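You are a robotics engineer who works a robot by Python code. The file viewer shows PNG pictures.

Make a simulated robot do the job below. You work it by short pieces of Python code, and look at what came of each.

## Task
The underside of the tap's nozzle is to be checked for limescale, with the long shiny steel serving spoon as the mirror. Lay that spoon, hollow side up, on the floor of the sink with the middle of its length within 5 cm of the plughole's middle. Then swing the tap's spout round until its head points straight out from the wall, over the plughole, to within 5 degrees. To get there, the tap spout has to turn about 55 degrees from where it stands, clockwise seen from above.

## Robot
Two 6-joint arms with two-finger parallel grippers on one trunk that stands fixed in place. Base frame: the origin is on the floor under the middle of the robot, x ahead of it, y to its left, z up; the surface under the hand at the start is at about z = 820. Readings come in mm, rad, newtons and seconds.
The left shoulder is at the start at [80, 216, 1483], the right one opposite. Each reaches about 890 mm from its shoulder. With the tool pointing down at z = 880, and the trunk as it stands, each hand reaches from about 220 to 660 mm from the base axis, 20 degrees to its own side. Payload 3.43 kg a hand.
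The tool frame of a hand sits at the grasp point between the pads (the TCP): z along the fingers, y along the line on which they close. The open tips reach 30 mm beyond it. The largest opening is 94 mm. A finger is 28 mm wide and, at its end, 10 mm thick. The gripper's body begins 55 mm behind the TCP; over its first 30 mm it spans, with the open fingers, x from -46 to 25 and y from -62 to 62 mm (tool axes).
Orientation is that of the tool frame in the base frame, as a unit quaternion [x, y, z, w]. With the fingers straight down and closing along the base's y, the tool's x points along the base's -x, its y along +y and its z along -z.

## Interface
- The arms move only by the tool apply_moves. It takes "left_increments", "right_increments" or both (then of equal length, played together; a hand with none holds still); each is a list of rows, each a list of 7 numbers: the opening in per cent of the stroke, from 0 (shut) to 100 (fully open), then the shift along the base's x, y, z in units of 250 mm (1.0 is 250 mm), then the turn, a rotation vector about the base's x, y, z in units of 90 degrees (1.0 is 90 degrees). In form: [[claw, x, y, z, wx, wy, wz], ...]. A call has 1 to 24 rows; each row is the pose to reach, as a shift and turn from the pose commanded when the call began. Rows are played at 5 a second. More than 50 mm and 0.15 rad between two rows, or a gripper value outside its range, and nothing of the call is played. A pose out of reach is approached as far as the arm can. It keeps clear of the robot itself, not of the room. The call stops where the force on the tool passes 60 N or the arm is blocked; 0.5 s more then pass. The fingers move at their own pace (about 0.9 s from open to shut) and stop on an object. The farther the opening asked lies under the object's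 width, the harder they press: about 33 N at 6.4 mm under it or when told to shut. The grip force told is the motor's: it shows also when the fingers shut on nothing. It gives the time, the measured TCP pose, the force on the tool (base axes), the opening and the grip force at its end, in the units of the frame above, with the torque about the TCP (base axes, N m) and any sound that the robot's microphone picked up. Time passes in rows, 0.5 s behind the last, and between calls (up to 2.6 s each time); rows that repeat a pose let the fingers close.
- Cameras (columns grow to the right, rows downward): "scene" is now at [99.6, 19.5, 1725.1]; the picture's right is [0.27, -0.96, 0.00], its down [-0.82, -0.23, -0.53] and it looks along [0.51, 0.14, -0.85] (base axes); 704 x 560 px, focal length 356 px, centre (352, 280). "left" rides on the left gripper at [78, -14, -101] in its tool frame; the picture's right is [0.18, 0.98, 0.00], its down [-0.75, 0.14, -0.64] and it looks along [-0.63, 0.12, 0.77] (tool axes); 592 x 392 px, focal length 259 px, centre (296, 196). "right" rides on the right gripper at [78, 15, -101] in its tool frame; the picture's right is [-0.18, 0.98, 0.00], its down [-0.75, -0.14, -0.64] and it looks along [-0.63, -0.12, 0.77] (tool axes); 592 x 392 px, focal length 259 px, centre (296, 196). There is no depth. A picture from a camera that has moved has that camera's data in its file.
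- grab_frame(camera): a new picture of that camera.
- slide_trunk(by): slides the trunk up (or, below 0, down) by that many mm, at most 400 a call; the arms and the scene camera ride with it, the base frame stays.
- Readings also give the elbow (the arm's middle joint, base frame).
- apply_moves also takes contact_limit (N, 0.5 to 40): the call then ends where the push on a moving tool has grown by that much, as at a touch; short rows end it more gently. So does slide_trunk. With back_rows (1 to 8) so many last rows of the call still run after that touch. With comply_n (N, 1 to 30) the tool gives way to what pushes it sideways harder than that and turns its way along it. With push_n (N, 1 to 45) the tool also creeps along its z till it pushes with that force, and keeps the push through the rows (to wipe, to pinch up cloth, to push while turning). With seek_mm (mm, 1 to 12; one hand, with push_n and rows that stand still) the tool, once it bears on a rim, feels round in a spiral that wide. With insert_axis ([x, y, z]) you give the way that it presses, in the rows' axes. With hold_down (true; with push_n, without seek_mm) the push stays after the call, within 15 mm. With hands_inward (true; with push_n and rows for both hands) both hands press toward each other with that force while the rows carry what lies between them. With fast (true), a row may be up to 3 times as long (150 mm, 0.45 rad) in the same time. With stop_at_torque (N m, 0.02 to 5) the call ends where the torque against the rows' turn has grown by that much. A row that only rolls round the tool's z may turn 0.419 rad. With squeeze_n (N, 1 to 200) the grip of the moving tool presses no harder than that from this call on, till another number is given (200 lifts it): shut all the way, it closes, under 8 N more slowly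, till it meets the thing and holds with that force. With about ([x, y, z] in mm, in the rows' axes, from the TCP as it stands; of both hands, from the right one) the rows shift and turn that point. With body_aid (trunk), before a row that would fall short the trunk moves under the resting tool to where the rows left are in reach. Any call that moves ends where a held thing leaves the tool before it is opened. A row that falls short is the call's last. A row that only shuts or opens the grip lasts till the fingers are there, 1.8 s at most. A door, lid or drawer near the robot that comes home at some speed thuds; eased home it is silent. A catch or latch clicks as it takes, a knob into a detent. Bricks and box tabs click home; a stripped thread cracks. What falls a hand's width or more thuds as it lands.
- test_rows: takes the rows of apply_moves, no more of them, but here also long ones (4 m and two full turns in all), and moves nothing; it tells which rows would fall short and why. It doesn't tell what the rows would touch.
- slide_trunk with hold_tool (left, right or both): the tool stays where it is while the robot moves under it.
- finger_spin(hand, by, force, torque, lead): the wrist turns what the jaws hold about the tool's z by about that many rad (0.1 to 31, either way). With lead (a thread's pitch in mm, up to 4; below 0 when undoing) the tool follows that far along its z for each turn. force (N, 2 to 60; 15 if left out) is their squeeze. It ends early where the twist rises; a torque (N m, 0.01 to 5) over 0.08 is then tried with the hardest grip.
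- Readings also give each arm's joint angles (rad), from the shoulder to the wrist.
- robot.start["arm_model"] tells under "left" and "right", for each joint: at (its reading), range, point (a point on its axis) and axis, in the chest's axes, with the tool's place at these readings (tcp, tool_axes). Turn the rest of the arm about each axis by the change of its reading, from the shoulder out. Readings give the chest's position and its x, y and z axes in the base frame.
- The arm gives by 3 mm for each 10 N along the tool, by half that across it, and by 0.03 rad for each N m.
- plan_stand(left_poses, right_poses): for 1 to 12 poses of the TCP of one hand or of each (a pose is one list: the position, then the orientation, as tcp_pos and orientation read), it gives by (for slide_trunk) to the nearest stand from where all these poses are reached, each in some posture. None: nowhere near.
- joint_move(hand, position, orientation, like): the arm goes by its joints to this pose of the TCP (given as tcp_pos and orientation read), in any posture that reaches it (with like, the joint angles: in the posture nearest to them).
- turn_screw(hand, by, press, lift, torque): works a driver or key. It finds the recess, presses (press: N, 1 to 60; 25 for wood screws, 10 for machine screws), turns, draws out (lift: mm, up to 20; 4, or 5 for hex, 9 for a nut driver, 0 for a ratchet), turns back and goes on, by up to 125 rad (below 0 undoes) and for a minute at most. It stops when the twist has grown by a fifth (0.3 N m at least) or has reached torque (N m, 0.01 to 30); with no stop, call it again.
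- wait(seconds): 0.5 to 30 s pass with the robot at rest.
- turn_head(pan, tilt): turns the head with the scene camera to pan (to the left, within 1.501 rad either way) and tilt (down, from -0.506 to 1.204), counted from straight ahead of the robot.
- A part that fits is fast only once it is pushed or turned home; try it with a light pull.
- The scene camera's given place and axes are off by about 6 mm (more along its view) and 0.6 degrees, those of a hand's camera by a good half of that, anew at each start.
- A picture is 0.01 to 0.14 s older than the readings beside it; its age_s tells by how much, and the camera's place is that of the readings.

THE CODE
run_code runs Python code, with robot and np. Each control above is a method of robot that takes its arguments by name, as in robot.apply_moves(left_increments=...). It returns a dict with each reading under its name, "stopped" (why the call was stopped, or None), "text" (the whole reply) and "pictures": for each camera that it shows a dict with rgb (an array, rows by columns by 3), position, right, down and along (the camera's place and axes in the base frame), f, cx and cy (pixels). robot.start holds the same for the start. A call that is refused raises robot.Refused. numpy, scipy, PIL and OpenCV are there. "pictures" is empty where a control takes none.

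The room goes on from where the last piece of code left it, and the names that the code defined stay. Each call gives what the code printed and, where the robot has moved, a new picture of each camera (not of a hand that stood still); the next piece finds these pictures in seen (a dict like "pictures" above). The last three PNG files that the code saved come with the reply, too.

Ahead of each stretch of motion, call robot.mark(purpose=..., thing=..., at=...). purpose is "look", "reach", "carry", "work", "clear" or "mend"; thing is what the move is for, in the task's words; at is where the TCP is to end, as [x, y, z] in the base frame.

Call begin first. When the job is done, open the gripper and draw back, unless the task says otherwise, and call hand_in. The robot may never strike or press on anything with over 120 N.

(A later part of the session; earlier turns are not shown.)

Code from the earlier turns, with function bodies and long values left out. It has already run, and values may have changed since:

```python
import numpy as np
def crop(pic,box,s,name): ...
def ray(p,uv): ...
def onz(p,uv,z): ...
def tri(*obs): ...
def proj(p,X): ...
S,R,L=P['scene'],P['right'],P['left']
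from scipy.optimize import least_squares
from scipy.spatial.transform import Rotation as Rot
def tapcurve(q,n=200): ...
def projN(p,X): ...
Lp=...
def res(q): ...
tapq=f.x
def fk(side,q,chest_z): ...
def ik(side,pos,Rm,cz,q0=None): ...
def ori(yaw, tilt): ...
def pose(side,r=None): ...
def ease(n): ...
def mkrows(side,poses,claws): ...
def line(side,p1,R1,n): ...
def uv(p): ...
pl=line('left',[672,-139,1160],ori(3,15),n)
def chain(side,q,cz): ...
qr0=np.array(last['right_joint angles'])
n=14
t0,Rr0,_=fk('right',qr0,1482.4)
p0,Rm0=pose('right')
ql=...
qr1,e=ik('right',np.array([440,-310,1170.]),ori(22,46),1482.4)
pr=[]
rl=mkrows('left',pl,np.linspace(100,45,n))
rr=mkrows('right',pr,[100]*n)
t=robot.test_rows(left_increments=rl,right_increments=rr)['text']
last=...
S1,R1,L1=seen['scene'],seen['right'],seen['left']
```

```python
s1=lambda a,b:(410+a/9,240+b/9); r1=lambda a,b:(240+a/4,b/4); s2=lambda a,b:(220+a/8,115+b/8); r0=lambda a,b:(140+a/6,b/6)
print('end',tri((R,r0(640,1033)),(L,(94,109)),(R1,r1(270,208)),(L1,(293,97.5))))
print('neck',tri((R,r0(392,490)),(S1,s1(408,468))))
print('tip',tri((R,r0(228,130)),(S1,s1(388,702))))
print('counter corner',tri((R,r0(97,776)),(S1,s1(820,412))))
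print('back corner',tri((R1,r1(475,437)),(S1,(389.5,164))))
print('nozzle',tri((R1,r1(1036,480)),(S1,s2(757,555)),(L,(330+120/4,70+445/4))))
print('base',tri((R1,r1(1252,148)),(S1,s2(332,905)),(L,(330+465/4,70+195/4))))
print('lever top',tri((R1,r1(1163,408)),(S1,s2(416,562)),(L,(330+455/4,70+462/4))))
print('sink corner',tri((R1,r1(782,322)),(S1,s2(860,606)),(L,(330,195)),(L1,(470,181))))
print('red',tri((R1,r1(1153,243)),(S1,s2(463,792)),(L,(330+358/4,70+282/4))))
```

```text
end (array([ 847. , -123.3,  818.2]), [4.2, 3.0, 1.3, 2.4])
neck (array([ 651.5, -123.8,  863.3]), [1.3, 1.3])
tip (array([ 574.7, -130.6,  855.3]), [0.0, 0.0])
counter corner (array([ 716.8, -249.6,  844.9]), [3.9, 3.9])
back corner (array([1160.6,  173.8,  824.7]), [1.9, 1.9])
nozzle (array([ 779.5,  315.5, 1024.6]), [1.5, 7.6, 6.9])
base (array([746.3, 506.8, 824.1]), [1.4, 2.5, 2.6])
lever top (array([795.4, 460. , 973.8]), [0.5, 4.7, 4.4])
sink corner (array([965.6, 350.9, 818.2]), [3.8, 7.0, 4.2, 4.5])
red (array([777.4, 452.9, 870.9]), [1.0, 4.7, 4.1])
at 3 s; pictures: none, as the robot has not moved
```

```python
robot.mark(purpose='reach',thing='steel serving spoon',at=[672,-140,925])
last=robot.slide_trunk(by=-235);print(last['text'])
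```

```text
time: 6.7
left_tcp_pos: [672.0, -141.5, 923.4]
left_orientation: [-0.025, 0.991, 0.005, 0.13]
left_contact_force: [-0.6, 0.4, -0.1]
left_ft_torque: [-0.01, 0.02, -0.01]
left_opening: 42.2
left_grip_force: 0.1
left_joint angles: [-0.588, 1.03, 0.0, 0.749, -0.154, -1.569, 0.621]
left_elbow: [354.8, 35.7, 1091.5]
right_tcp_pos: [441.9, -308.0, 937.4]
right_orientation: [-0.175, 0.903, 0.077, 0.384]
right_contact_force: [0.3, 0.3, -0.5]
right_ft_torque: [0.02, 0.01, 0.02]
right_opening: 94.1
right_grip_force: 0.0
right_joint angles: [0.583, -0.056, 0.0, 2.4, 0.654, -1.766, -0.641]
right_elbow: [92.4, -224.7, 883.2]
trunk travel left (down, up): [-579.0, 261.0]
chest position: [-1.1, -1.0, 1246.6]
chest axes: [[1.0, 0.0, -0.0001], [0.0, 1.0, 0.0], [0.0001, 0.0, 1.0]]
head pan, tilt: [0.274, 1.018]
at 7 s; pictures: scene, right, left
```

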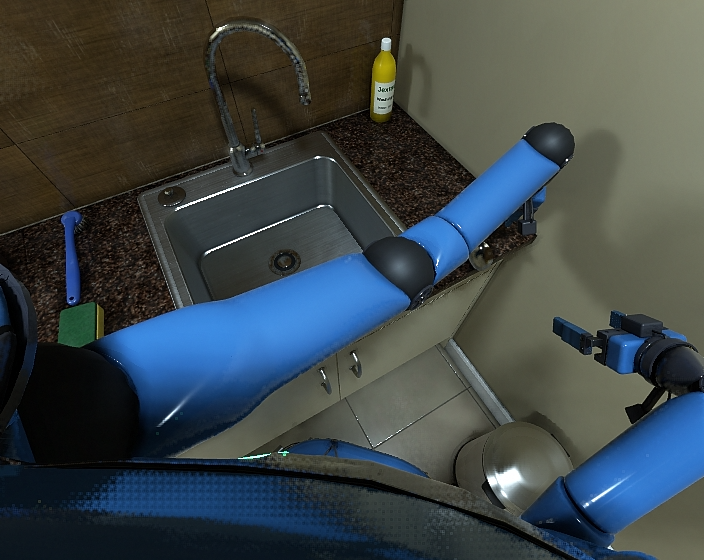

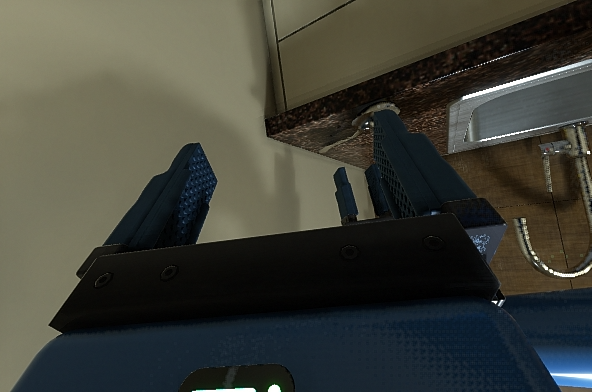

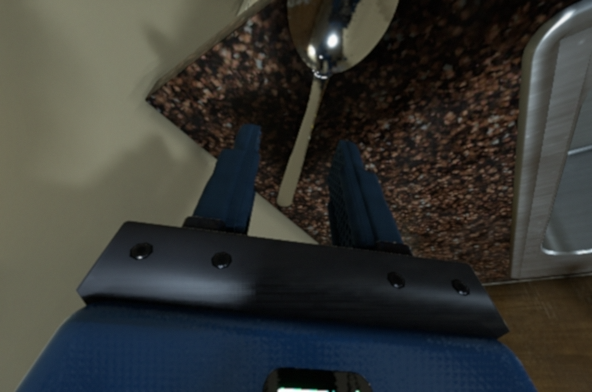

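```python
S2,R2,L2=seen['scene'],seen['right'],seen['left']
crop(R2,(255,80,425,200),8,'a.png')
crop(L2,(220,0,420,230),5,'b.png')
crop(S2,(120,0,440,320),4,'c.png')
```

```text
at 7 s; pictures: a.png, b.png, c.png
```

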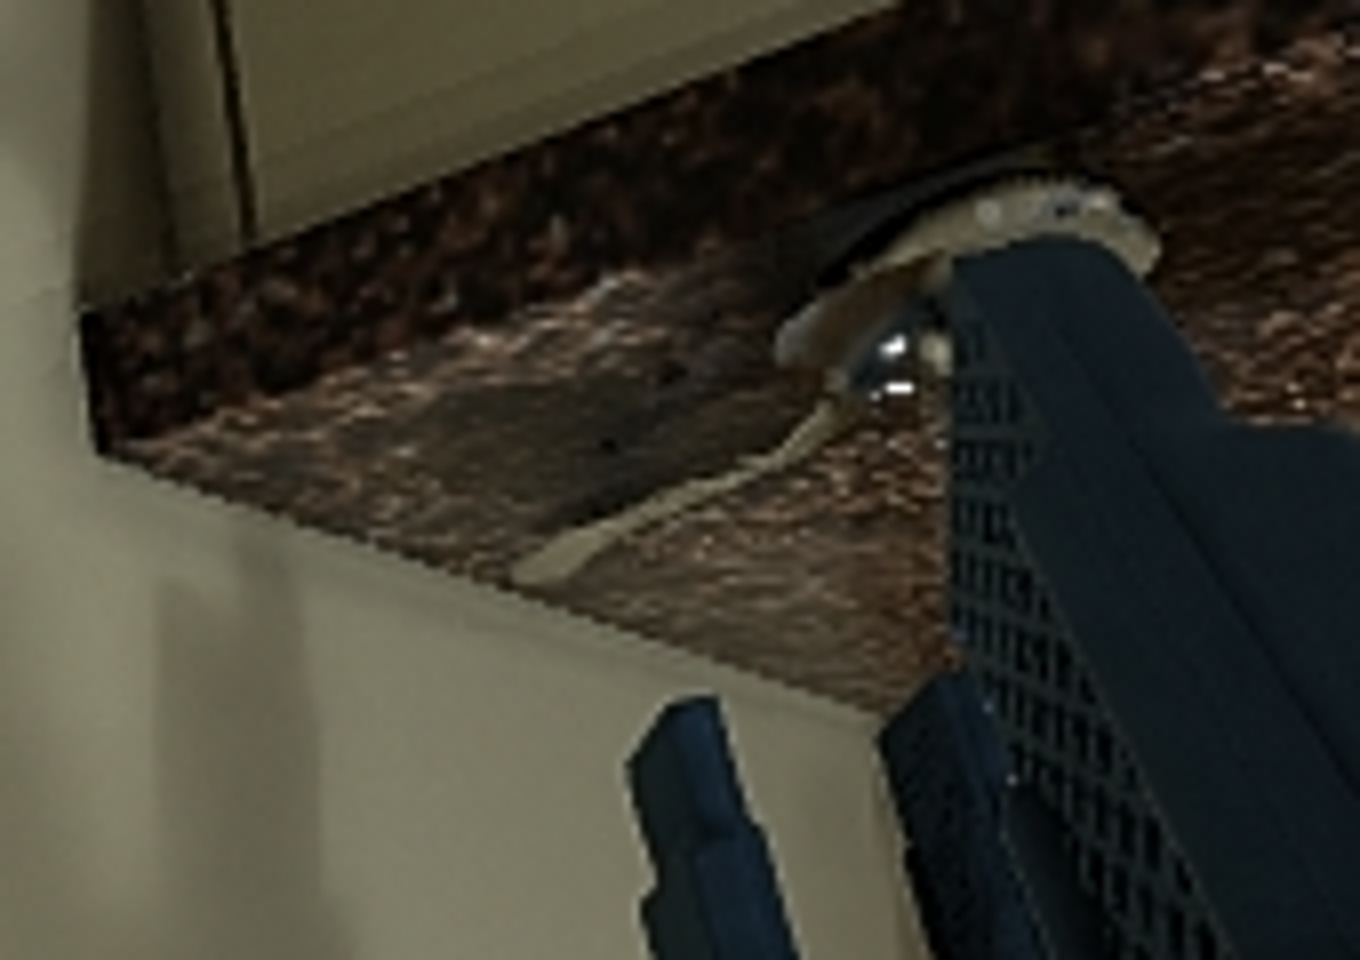

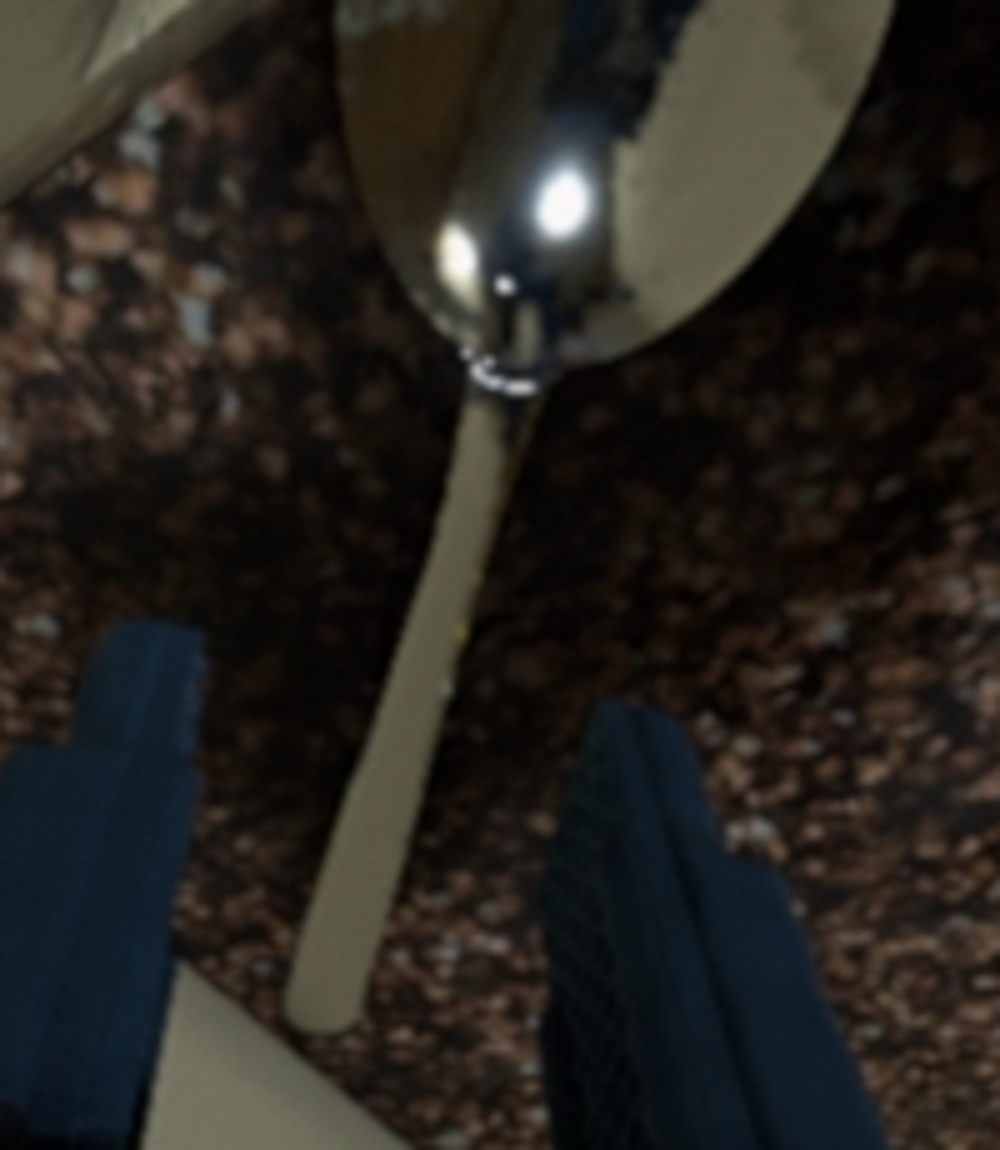

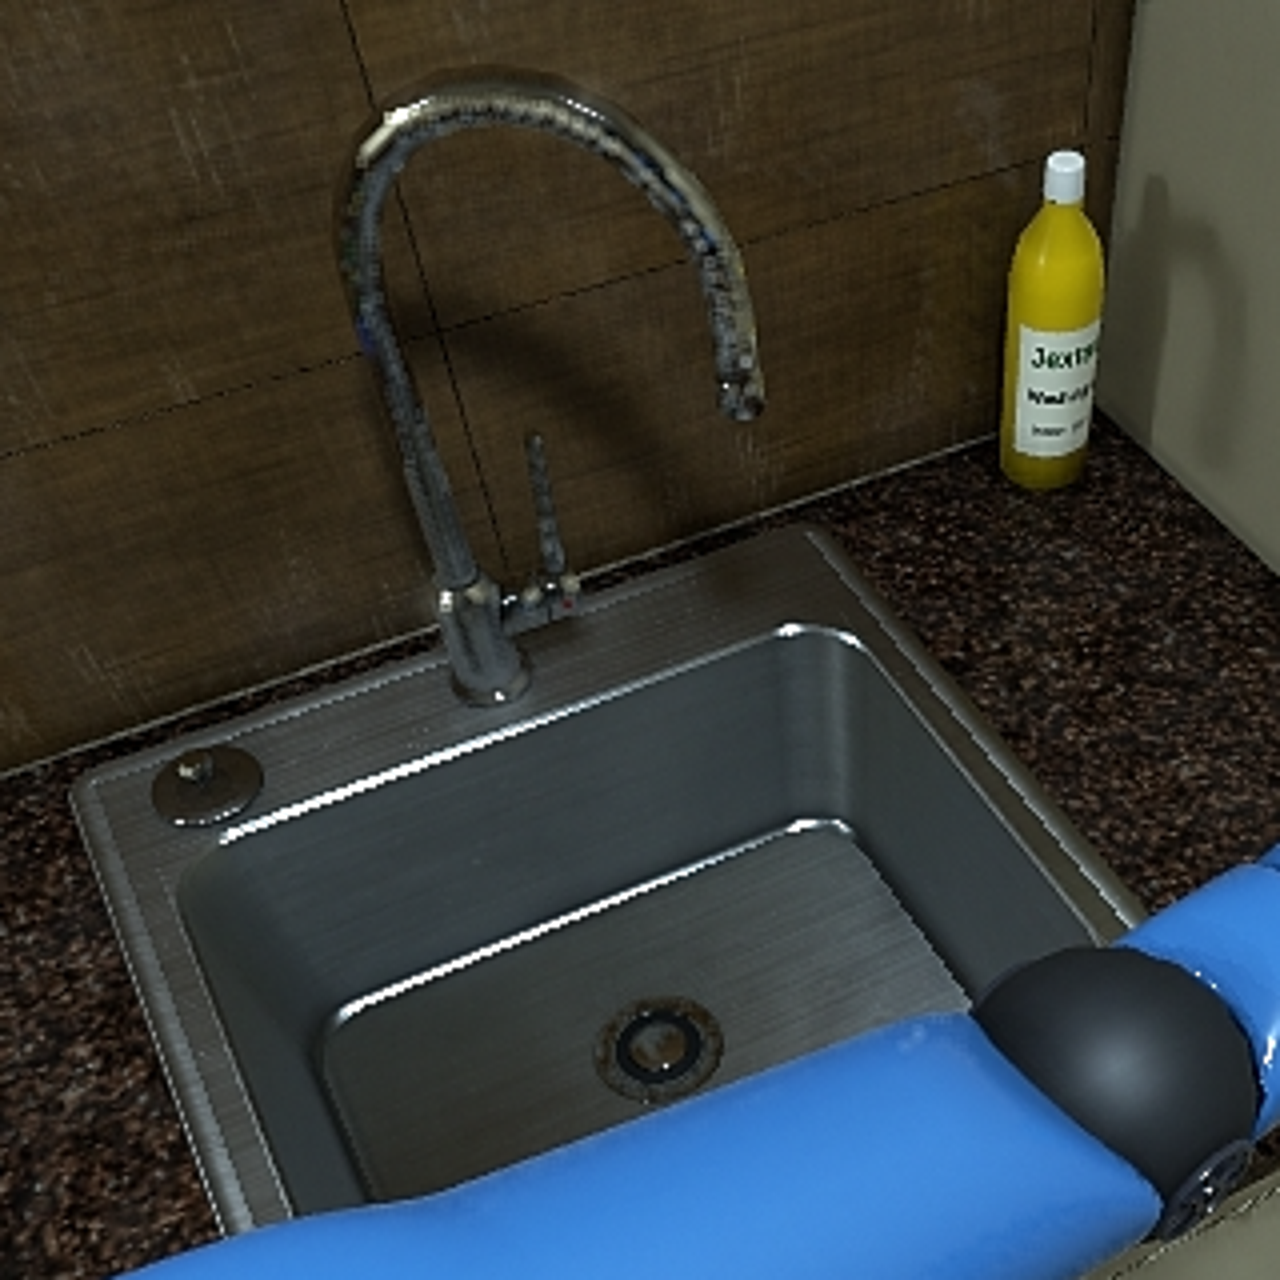

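```python
r2=lambda a,b:(255+a/8,80+b/8); l2=lambda a,b:(220+a/5,b/5); s3=lambda a,b:(120+a/4,b/4)
print('corner',tri((R2,r2(103,455)),(L2,(145,99)),(R,r0(97,776))))
print('corner RR',tri((R2,r2(103,455)),(R,r0(97,776))))
print('end',tri((R2,r2(525,580)),(L2,l2(322,1032)),(R,r0(640,1033)),(L1,(293,97.5))))
print('end LL',tri((L2,l2(322,1032)),(L,(94,109)),(L1,(293,97.5))))
print('neck',tri((R2,r2(835,392)),(L2,l2(507,385)),(R,r0(392,490))))
# handle's vertical plane from L2
for a,z in[((507,385),840),((470,520),846),((430,650),843),((385,800),835),((322,1032),823)]:
    print(onz(L2,l2(*a),z).round(1))
A=onz(L2,l2(507,385),840);B=onz(L2,l2(322,1032),823);nn=np.cross(B-A,[0,0,1]);nn/=np.linalg.norm(nn)
for a in[(835,392),(805,438),(780,458),(740,477),(680,497),(620,527),(560,558),(525,578)]:
    o,d=ray(R2,r2(*a));print('side',(o+d*((A-o)@nn)/(d@nn)).round(1))
print('plug',tri((S,(295.5,301)),(L,(375,0)),(S2,s3(658,1047))))
# check camera vs own finger tips
p,Rm=pose('left')
for sy in(-1,1):
    print('tip',proj(L2,p+Rm@[14,sy*21.1,30]),proj(R2,p+Rm@[14,sy*21.1,30]),(p+Rm@[14,sy*21.1,30]).round(1))
print(l2(205,630),l2(605,700),r2(668,703),r2(938,675))
```

```text
corner (array([ 725.1, -264.2,  817.2]), [1.1, 1.6, 1.4])
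corner RR (array([ 724.1, -264.9,  817.2]), [0.8, 0.8])
end (array([ 846.5, -124.5,  819.9]), [4.6, 3.3, 2.6, 3.5])
end LL (array([ 846.9, -120.6,  819.1]), [1.5, 1.5, 0.4])
neck (array([ 660.2, -133.9,  834.1]), [3.4, 3.3, 2.8])
[ 658.8 -131.9  840. ]
[ 675.4 -132.   846. ]
[ 701.3 -130.9  843. ]
[ 744.2 -128.3  835. ]
[ 843.4 -121.8  823. ]
side [ 671.  -131.2  830.4]
side [ 686.2 -130.4  834.4]
side [ 698.4 -129.7  834.5]
side [ 718.4 -128.6  832. ]
side [ 751.5 -126.8  826.1]
side [ 790.8 -124.7  821.4]
side [ 837.1 -122.2  816.2]
side [ 868.3 -120.4  813.3]
plug (array([605.6, 360.8, 650.2]), [2.4, 4.3, 2.0])
tip [263.367 128.702] [347.985 168.309] [ 667.3 -162.8  890.7]
tip [338.134 141.654] [373.682 165.758] [ 665.1 -120.6  890.9]
(261.0, 126.0) (341.0, 140.0) (338.5, 167.875) (372.25, 164.375)
at 7 s; pictures: none, as the robot has not moved
```

```python
robot.mark(purpose='reach',thing='steel serving spoon',at=[690,-131.5,856])
last=robot.slide_trunk(by=-42)
p,Rm=pose('left');print(p)
G=np.array([690,-131.5,856.]);RG=ori(3,15)
ps=[(p+(G-p)*np.array([a,a,b]),RG) for a,b in[(.35,.1),(.8,.35),(1,.7),(1,1)]]
rows=mkrows('left',ps,[42,39,36,36])
t=robot.test_rows(left_increments=rows)['text'];print(t)
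if t.startswith('every row'):
    last=robot.apply_moves(left_increments=rows,contact_limit=8);print(last['text'])
```

```text
[ 670.4 -140.2  882.1]
every row is in reach
time: 9.8
left_tcp_pos: [691.9, -131.7, 854.3]
left_orientation: [-0.026, 0.991, 0.0, 0.13]
left_contact_force: [-0.8, -0.6, -0.6]
left_ft_torque: [0.0, 0.03, 0.0]
left_opening: 33.6
left_grip_force: 0.2
left_joint angles: [-0.56, 1.091, 0.0, 0.536, -0.145, -1.41, 0.618]
left_elbow: [367.4, 36.0, 1071.6]
right_tcp_pos: [441.8, -308.4, 894.5]
right_orientation: [-0.175, 0.903, 0.078, 0.384]
right_contact_force: [-0.2, -1.2, -0.4]
right_ft_torque: [0.03, 0.02, 0.0]
right_opening: 94.1
right_grip_force: 0.0
right_joint angles: [0.583, -0.056, 0.0, 2.398, 0.653, -1.763, -0.642]
right_elbow: [95.4, -225.6, 844.5]
left joints allow a turn about the tool's z of: [3.491, -2.269]
trunk travel left (down, up): [-537.0, 303.0]
chest position: [0.4, 0.2, 1206.0]
chest axes: [[1.0, 0.0, -0.0002], [0.0, 1.0, 0.0001], [0.0002, -0.0001, 1.0]]
head pan, tilt: [0.274, 1.018]
at 10 s; pictures: scene, right, left
```

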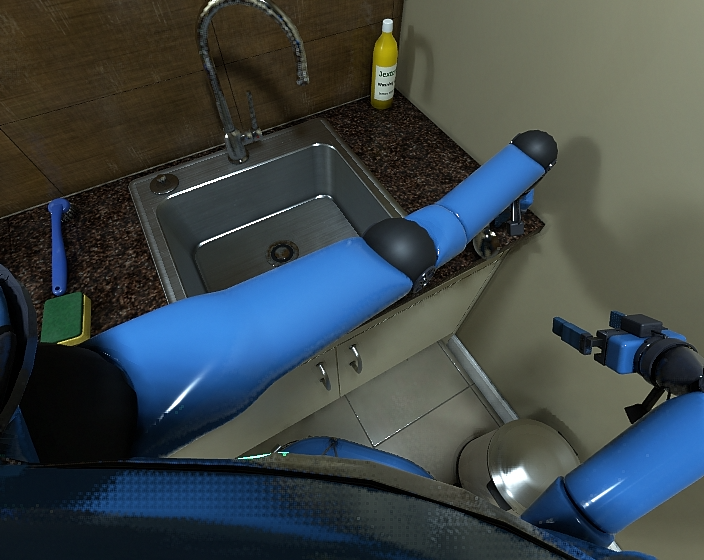

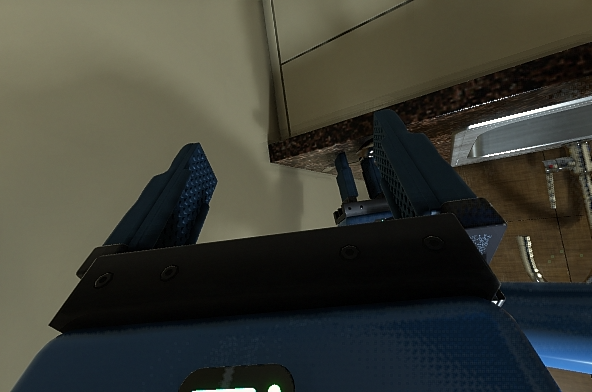

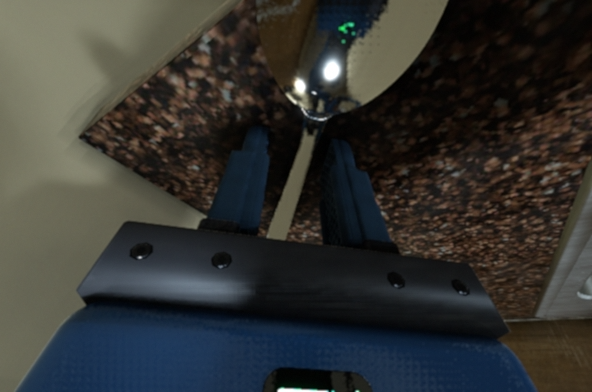

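```python
L3=seen['left']
robot.mark(purpose='reach',thing='steel serving spoon',at=[692,-131.5,854])
last=robot.apply_moves(left_increments=[[0,0,0,0,0,0,0]],squeeze_n=30);print(last['text'])
```

```text
time: 10.6
left_tcp_pos: [692.3, -131.8, 854.1]
left_orientation: [-0.026, 0.991, 0.0, 0.13]
left_contact_force: [0.1, -0.4, 0.8]
left_mean force: [0.03, 0.13, 0.05]
left_ft_torque: [0.0, 0.0, 0.0]
left_opening: 8.4
left_grip_force: 33.7
left_joint angles: [-0.56, 1.094, 0.0, 0.529, -0.145, -1.407, 0.618]
left_elbow: [367.2, 33.8, 1070.7]
right_tcp_pos: [441.8, -308.3, 894.5]
right_orientation: [-0.175, 0.903, 0.078, 0.384]
right_contact_force: [-0.1, 1.2, 0.8]
right_mean force: [-0.26, 0.36, 0.0]
right_ft_torque: [0.04, -0.04, -0.03]
right_opening: 94.1
right_grip_force: 0.1
right_joint angles: [0.583, -0.056, 0.0, 2.398, 0.653, -1.763, -0.642]
right_elbow: [95.4, -225.6, 844.5]
left joints allow a turn about the tool's z of: [3.491, -2.269]
trunk travel left (down, up): [-537.0, 303.0]
chest position: [0.4, 0.3, 1206.0]
chest axes: [[1.0, 0.0, -0.0002], [0.0, 1.0, 0.0001], [0.0002, -0.0001, 1.0]]
head pan, tilt: [0.274, 1.018]
at 11 s; pictures: scene, left
```

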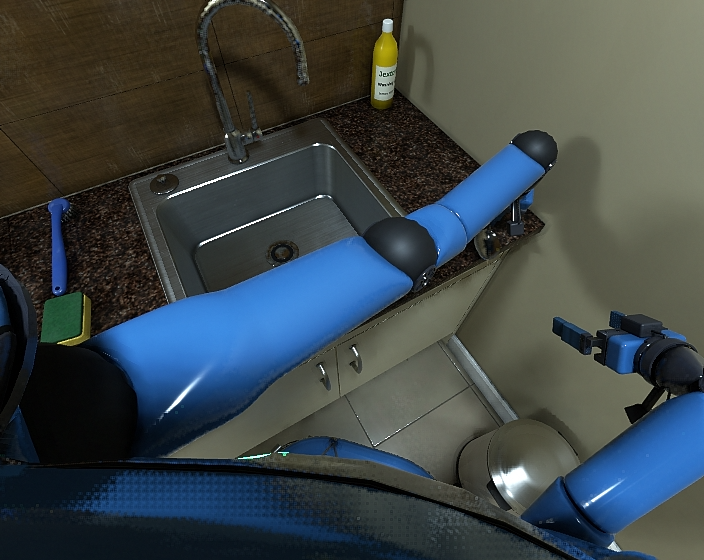

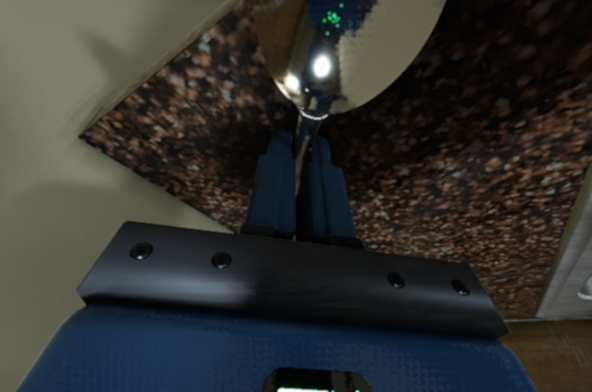

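```python
L4=seen['left'];pG,RGm=pose('left')
robot.mark(purpose='carry',thing='steel serving spoon',at=[692,-132,984])
last=robot.slide_trunk(by=130);print(last['text'])
for n_,pic,a in[('rim FR',S,(220+830/5,110+925/5)),('rim BR',S2,s3(850,640)),('rim BL',S2,s3(185,880)),('rim FL',S,(745/3,100+803/3)),('rim front',S,(1000/3,100+680/3)),('rim right',S2,s3(1050,885)),('rim left',S2,s3(260,1120)),('rim back',S2,s3(500,735))]:
    print(n_,uv(onz(pic,a,823)).round(0))
for n_,pic,a in[('fl back',S2,s3(560,918)),('fl right',S2,s3(930,950)),('fl left',S2,s3(350,1140)),('plug',S2,s3(658,1047))]:
    print(n_,uv(onz(pic,a,648)).round(0))
```

```text
time: 12.8
left_tcp_pos: [692.1, -133.0, 983.8]
left_orientation: [-0.026, 0.991, 0.0, 0.13]
left_contact_force: [-0.1, -0.5, -0.3]
left_ft_torque: [-0.02, -0.01, -0.02]
left_opening: 8.4
left_grip_force: 32.8
left_joint angles: [-0.56, 1.093, 0.0, 0.534, -0.145, -1.41, 0.618]
left_elbow: [367.0, 37.3, 1196.7]
right_tcp_pos: [442.6, -307.2, 1023.7]
right_orientation: [-0.175, 0.903, 0.077, 0.384]
right_contact_force: [-0.5, 1.0, -0.5]
right_ft_torque: [0.04, 0.0, 0.08]
right_opening: 94.1
right_grip_force: 0.1
right_joint angles: [0.583, -0.058, 0.0, 2.398, 0.653, -1.763, -0.642]
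right_elbow: [95.5, -224.6, 969.6]
trunk travel left (down, up): [-667.0, 173.0]
chest position: [0.4, -0.9, 1335.8]
chest axes: [[1.0, 0.0, -0.0006], [0.0, 1.0, 0.0002], [0.0006, -0.0002, 1.0]]
head pan, tilt: [0.274, 1.018]
rim FR [477. 390. 823.]
rim BR [813. 403. 823.]
rim BL [819. -56. 823.]
rim FL [469. -35. 823.]
rim front [464. 210. 823.]
rim right [555. 407. 823.]
rim left [624. -63. 823.]
rim back [844. 158. 823.]
fl back [833. 155. 648.]
fl right [668. 386. 648.]
fl left [719. -45. 648.]
plug [687. 172. 648.]
at 13 s; pictures: scene, right, left
```

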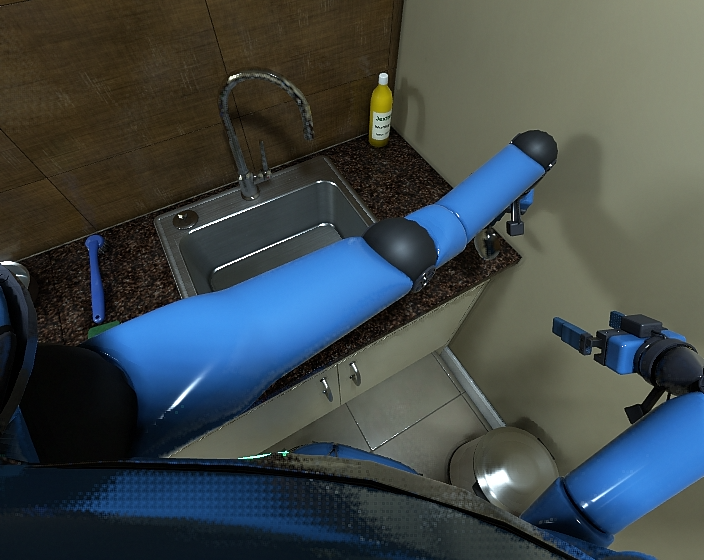

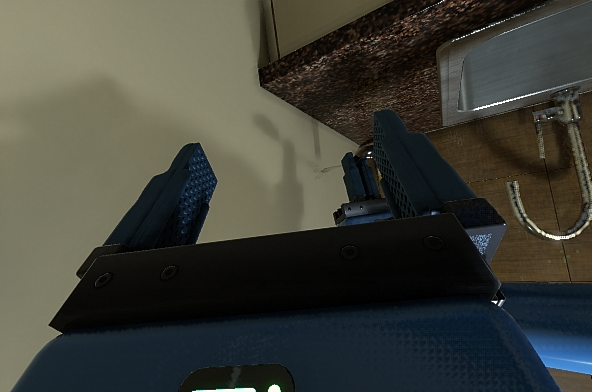

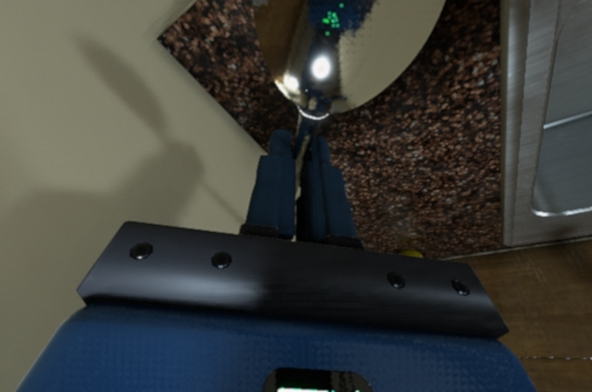

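```python
def bez(Pts,n,m=400):
    Pts=np.array(Pts,float)
    from scipy.special import comb
    k=len(Pts)-1;t=np.linspace(0,1,m)[:,None]
    C=sum(comb(k,i)*t**i*(1-t)**(k-i)*Pts[i] for i in range(k+1))
    s=np.r_[0,np.cumsum(np.linalg.norm(np.diff(C,axis=0),axis=1))]
    return np.c_[[np.interp(ease(n)*s[-1],s,C[:,j]) for j in range(3)]].T,ease(n)
spoonW=np.array([[577,-137,836],[618,-135,819],[618,-105,835],[618,-165,835],[660,-132,835],[750,-127,828],[847,-122,819.]])
spoonT=(spoonW-pG)@RGm
gripT=np.array([[x,y,z] for x in(-46,25) for y in(-65,65) for z in(-55,-130)]+[[100,-14,-101],[78,-14,-80]])
TC=tapcurve(tapq,40)
def inside(X):
    u,v,z=uv(X);return min(u-464,844-u,v+60,405-v)
p,Rm=pose('left');cz=last['chest position'][2]
n=21
Pts,ss=bez([p,[600,40,1000],[575,380,1030],[592,374,930],[592,374,750]],n)
path=[]
for X,s in zip(Pts,ss):
    a=np.clip((s-.04)/.66,0,1);a=3*a*a-2*a**3
    path.append((X,ori(3-45*a,15)))
q=np.array(last['left_joint angles'])
for X,Rm in path:
    q,e=ik('left',X,Rm,cz,q);W=np.vstack([spoonT,gripT])@Rm.T+X;ch=chain('left',q,cz)
    clr=min(max(w[2]-825,inside(w)) for w in W);ca=min(max(w[2]-825,inside(w)) for w in ch)
    print(X.round(0),round(e,1),'rim',round(clr),'arm',round(ca),'wall',round(700-max(uv(w)[1] for w in W)),'tap',np.linalg.norm(np.vstack([W,ch])[:,None]-TC[None],axis=2).min().round(0))
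rows=mkrows('left',path,[0]*n);a=np.array([[0]*7]+rows)
print((np.linalg.norm(np.diff(a[:,1:4],axis=0),axis=1)*250).max(),(np.linalg.norm(np.diff(a[:,4:],axis=0),axis=1)*np.pi/2).max())
print(robot.test_rows(left_increments=rows)['text'])
```

```text
[ 686. -120.  985.] 0.0 rim 125 arm 160 wall 28 tap 382.0
[ 677. -102.  987.] 0.0 rim 126 arm 162 wall 47 tap 366.0
[668. -79. 989.] 0.0 rim 128 arm 164 wall 68 tap 346.0
[658. -52. 991.] 0.0 rim 131 arm 166 wall 92 tap 323.0
[648. -20. 993.] 0.0 rim 133 arm 168 wall 116 tap 298.0
[638.  14. 995.] 0.0 rim 135 arm 170 wall 140 tap 270.0
[628.  52. 997.] 0.0 rim 136 arm 172 wall 165 tap 242.0
[620.  92. 997.] 0.0 rim 137 arm 172 wall 191 tap 213.0
[612. 134. 996.] 0.0 rim 136 arm 171 wall 219 tap 187.0
[605. 176. 993.] 0.0 rim 133 arm 168 wall 248 tap 163.0
[599. 219. 987.] 0.0 rim 127 arm 162 wall 279 tap 145.0
[594. 260. 977.] 0.0 rim 117 arm 152 wall 310 tap 134.0
[591. 299. 961.] 0.0 rim 101 arm 165 wall 339 tap 133.0
[589. 332. 937.] 0.0 rim 77 arm 186 wall 363 tap 140.0
[589. 354. 905.] 0.0 rim 84 arm 177 wall 379 tap 151.0
[590. 366. 871.] 0.0 rim 92 arm 168 wall 387 tap 146.0
[591. 371. 838.] 0.0 rim 93 arm 164 wall 390 tap 142.0
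[591. 373. 809.] 0.0 rim 92 arm 162 wall 391 tap 140.0
[592. 374. 784.] 0.0 rim 92 arm 161 wall 391 tap 139.0
[592. 374. 764.] 0.0 rim 92 arm 148 wall 391 tap 139.0
[592. 374. 750.] 0.0 rim 92 arm 142 wall 391 tap 139.0
43.47044894838337 0.10921310393720969
every row is in reach
at 13 s; pictures: scene
```

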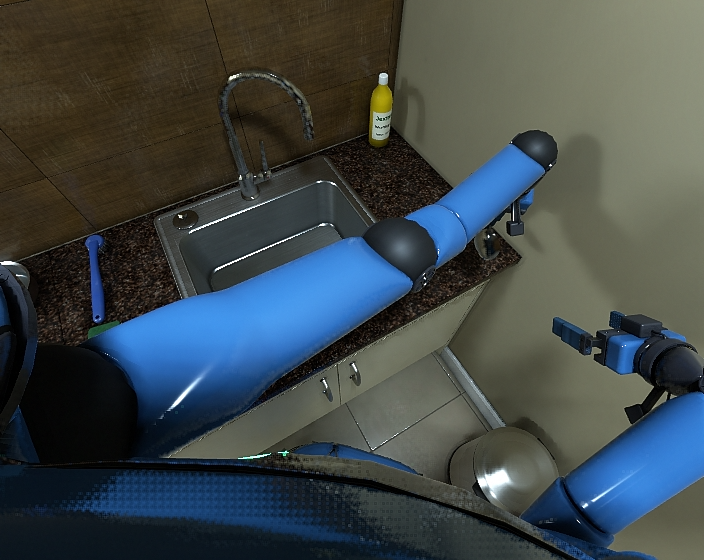

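```python
robot.mark(purpose='carry',thing='steel serving spoon',at=[592,374,750])
last=robot.apply_moves(left_increments=rows);print(last['text'])
```

```text
time: 17.4
left_tcp_pos: [591.2, 377.1, 748.1]
left_orientation: [0.355, 0.926, -0.044, 0.123]
left_contact_force: [-0.3, 0.7, -1.7]
left_ft_torque: [-0.02, -0.02, 0.01]
left_opening: 8.4
left_grip_force: 33.1
left_joint angles: [0.394, 0.485, 0.0, 0.932, 0.243, -1.304, -1.178]
left_elbow: [264.6, 292.1, 1032.1]
right_tcp_pos: [442.2, -308.4, 1022.9]
right_orientation: [-0.175, 0.904, 0.076, 0.383]
right_contact_force: [0.9, 0.0, 0.1]
right_ft_torque: [-0.02, 0.03, 0.02]
right_opening: 94.1
right_grip_force: 0.1
right_joint angles: [0.583, -0.056, 0.0, 2.398, 0.653, -1.765, -0.642]
right_elbow: [95.6, -223.4, 969.5]
left joints allow a turn about the tool's z of: [1.745, -4.189]
trunk travel left (down, up): [-667.0, 173.0]
chest position: [0.2, -0.4, 1335.9]
chest axes: [[1.0, 0.0, -0.0003], [0.0, 1.0, -0.0001], [0.0003, 0.0001, 1.0]]
head pan, tilt: [0.274, 1.018]
at 17 s; pictures: scene, left
```

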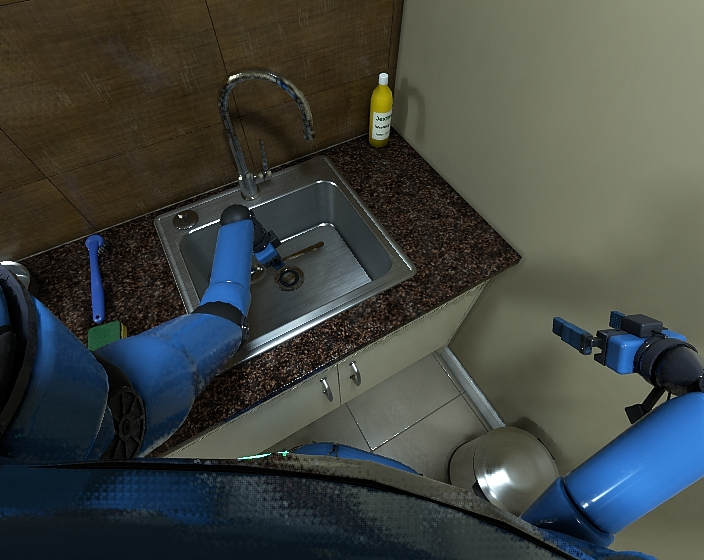

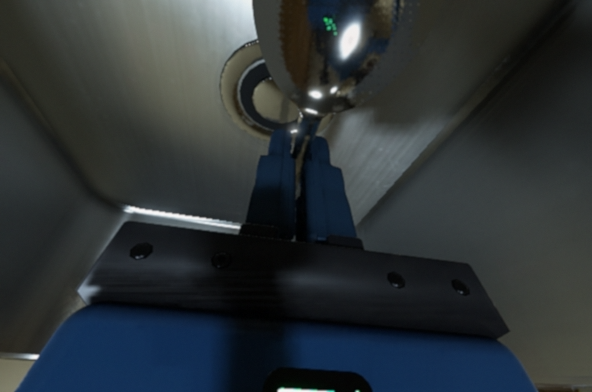

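```python
S5,L5=seen['scene'],seen['left']
crop(L5,(200,10,380,170),6,'a.png')
crop(S5,(230,210,350,310),9,'b.png')
crop(L,(330,0,420,50),10,'c.png')
```

```text
at 17 s; pictures: a.png, b.png, c.png
```

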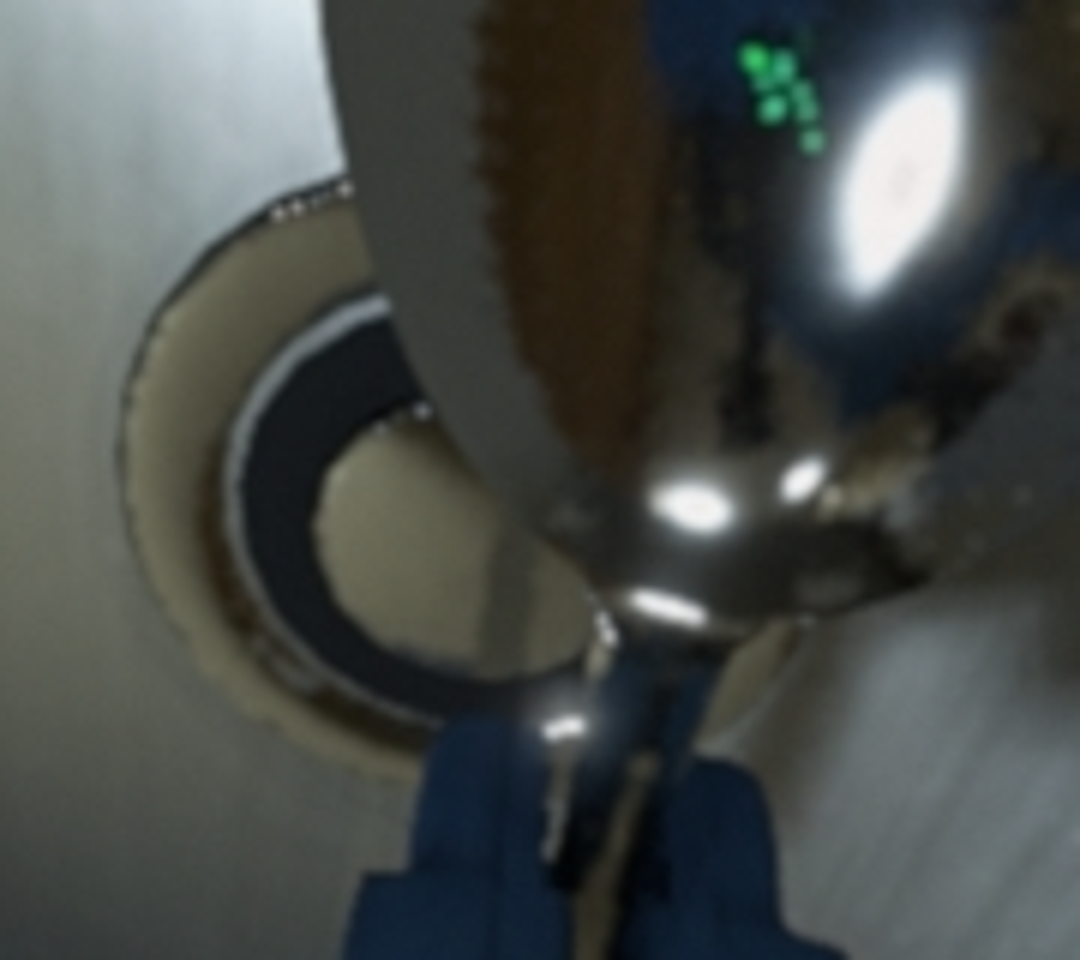

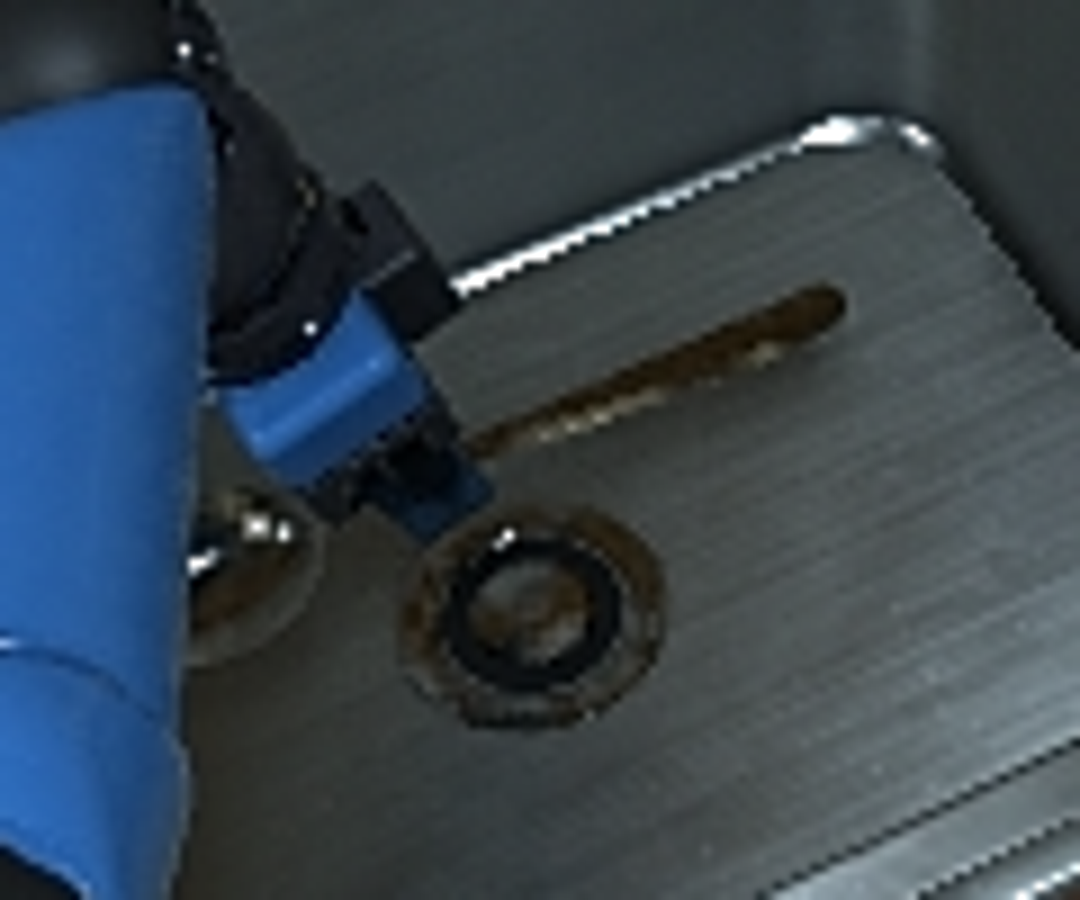

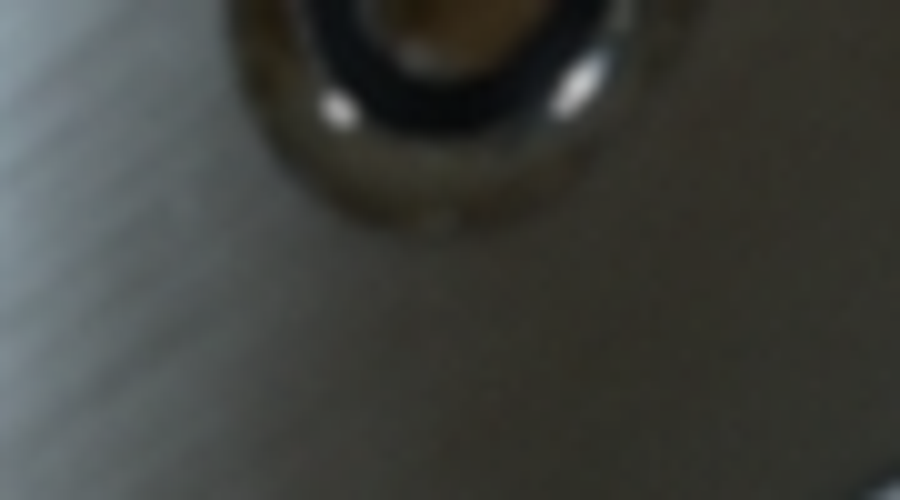

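```python
l5=lambda a,b:(200+a/6,10+b/6); s5=lambda a,b:(230+a/9,210+b/9)
print(tri((L5,l5(478,540)),(S5,s5(532,612)),(L,(376.5,-2)),(S2,s3(658,1047))))
print(tri((L5,l5(478,540)),(L,(376.5,-2))))
print(tri((L5,l5(478,540)),(S5,s5(532,612))))
# circle fit of the flange's outer edge
e5=[l5(*a) for a in[(340,178),(230,238),(150,330),(118,450),(140,570),(220,690),(330,755),(800,635),(740,730)]]
e0=[(330+a/10,b/10) for a,b in[(222,10),(260,140),(350,220),(440,240),(560,205),(650,110),(695,10)]]
def rs(x): return [np.linalg.norm(onz(p_,a,x[2])[:2]-x[:2])-x[3] for p_,es in((L5,e5),(L,e0)) for a in es]
f=least_squares(rs,[606,360,648,43]);print(f.x,f.fun.round(1))
p,Rm=pose('left');W=spoonT@Rm.T+p;print(W, proj(S5,W[-1]),s5(845,300))
```

```text
(array([599.8, 357.7, 658.3]), [5.6, 2.4, 3.7, 1.9])
(array([600.4, 355.6, 651.7]), [3.5, 3.5])
(array([595.4, 357.9, 662.5]), [3.3, 3.3])
[597.772 356.045 652.669  46.257] [-1.2 -0.8  0.1  0.7  0.9  1.  -1.4 -3.7 -1.2 -0.   0.1 -0.1  0.9  2.7
  1.8  0.3]
[[505.974 454.902 729.875]
 [536.604 427.544 712.923]
 [557.616 448.67  729.301]
 [515.296 406.144 728.542]
 [568.342 399.907 728.982]
 [635.727 340.025 722.093]
 [708.092 275.222 713.208]] [325.188 246.172] (323.8888888888889, 243.33333333333334)
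at 17 s; pictures: none, as the robot has not moved
```

```python
robot.mark(purpose='carry',thing='steel serving spoon',at=[586,370,687])
last=robot.apply_moves(left_increments=mkrows('left',line('left',[586,370,708],ori(-42,15),3),[0]*3))
print(last['left_tcp_pos'],last['left_contact_force'],last['stopped'])
rows=[[0,0,0,-d/250,0,0,0] for d in np.arange(3,34,3)]
last=robot.apply_moves(left_increments=rows,contact_limit=3);print(last['text'])
```

```text
[584.9, 367.9, 708.6] [0.6, 0.4, -1.5] None
time: 21.3
left_tcp_pos: [584.8, 368.1, 683.5]
left_orientation: [0.355, 0.925, -0.048, 0.122]
left_contact_force: [-0.5, -0.5, 0.1]
left_ft_torque: [-0.03, 0.0, 0.01]
left_opening: 8.4
left_grip_force: 33.1
left_joint angles: [0.384, 0.599, 0.0, 0.51, 0.281, -1.011, -1.257]
left_elbow: [299.4, 305.7, 1056.7]
right_tcp_pos: [441.9, -308.6, 1022.8]
right_orientation: [-0.175, 0.903, 0.078, 0.385]
right_contact_force: [0.6, -0.3, 0.1]
right_ft_torque: [0.01, 0.01, -0.02]
right_opening: 94.1
right_grip_force: 0.1
right_joint angles: [0.583, -0.056, 0.0, 2.398, 0.653, -1.765, -0.642]
right_elbow: [95.6, -223.4, 969.5]
left joints allow a turn about the tool's z of: [1.745, -4.189]
trunk travel left (down, up): [-667.0, 173.0]
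chest position: [-0.2, -0.3, 1333.8]
chest axes: [[1.0, 0.0, -0.0001], [0.0, 1.0, 0.0001], [0.0001, -0.0001, 1.0]]
head pan, tilt: [0.274, 1.018]
stopped in row 11 (left hand): the force on the tool changed by as much as was asked; the commanded pose now lies on the row's line, as far along as the tool got
at 21 s; pictures: scene, left
```

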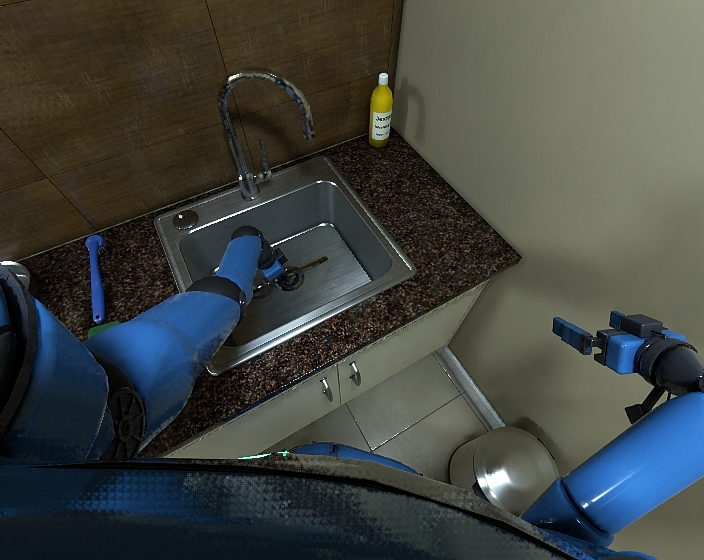

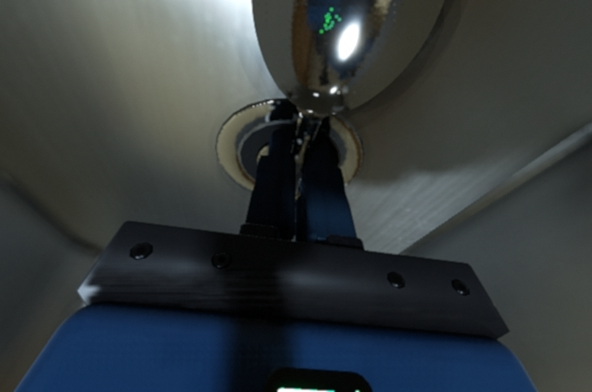

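```python
obs=[(S1,[s2(*a) for a in[(285,740),(235,600),(190,470),(172,340),(215,230),(300,180),(400,168),(520,195),(640,285),(720,380),(748,480)]],s2(757,555),s2(332,905)),
(S2,[s3(*a) for a in[(455,570),(415,440),(375,330),(358,230),(395,135),(490,92),(600,120),(690,215),(732,320)]],s3(742,405),s3(492,680)),
(R1,[r1(*a) for a in[(1280,280),(1305,380),(1335,530),(1325,630),(1230,697),(1130,675),(1065,600),(1042,530)]],r1(1036,480),r1(1252,148)),
(L,Lp[:-1],Lp[-1],(330+465/4,70+195/4))]
def res(q):
    C=tapcurve(q,600);o=[]
    for p_,pts,tip,base in obs:
        U=projN(p_,C)
        o+=[np.min(np.linalg.norm(U-a,axis=1)) for a in pts]
        o+=list(U[-1]-tip);o+=list(proj(p_,[q[0],q[1],826])-base)
    return o
f=least_squares(res,tapq,x_scale=[10,10,.1,10,10,10],diff_step=1e-3);tapq=f.x;print(tapq,np.degrees(tapq[2]),np.sqrt(np.mean(f.fun**2)))
TC=tapcurve(tapq,60);print('tip',TC[-1])
cz=last['chest position'][2];B=np.array([tapq[0],tapq[1],0])
Gt=np.r_[TC[-1][:2],1045.];Rt=ori(45,70)
q=np.array([0.,.5,0,1.3,0.,-.5,0.])
for a in np.linspace(0,-55,6):
    Rz=Rot.from_euler('z',a,degrees=True).as_matrix();X=B+Rz@(Gt-B)
    q,e=ik('left',X,Rz@Rt,cz,q);print(a,X.round(0),round(e,1),q,fk('left',q,cz)[2][3].round(0))
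```

```text
[ 746.244  505.977    4.892   97.611 1070.44  1024.199] 280.3156280735031 2.789041310786268
tip [ 781.202  313.912 1024.199]
0.0 [ 781.  314. 1045.] 0.0 [-0.067  0.655  0.     1.175 -0.965 -1.036  1.008] [ 329.  199. 1069.]
-11.0 [ 744.  311. 1045.] 0.0 [-0.025  0.47   0.     1.493 -0.729 -0.956  0.715] [ 277.  211. 1028.]
-22.0 [ 707.  315. 1045.] 0.0 [ 0.053  0.326  0.     1.72  -0.425 -0.891  0.401] [ 231.  224. 1003.]
-33.0 [ 671.  326. 1045.] 0.0 [ 0.173  0.221  0.     1.873 -0.045 -0.873  0.042] [193. 235. 988.]
-44.0 [ 638.  344. 1045.] 0.0 [ 0.328  0.163  0.     1.951  0.364 -0.941 -0.33 ] [170. 246. 982.]
-55.0 [ 609.  367. 1045.] 0.0 [ 0.499  0.164  0.     1.949  0.717 -1.102 -0.642] [164. 261. 983.]
at 21 s; pictures: none, as the robot has not moved
```

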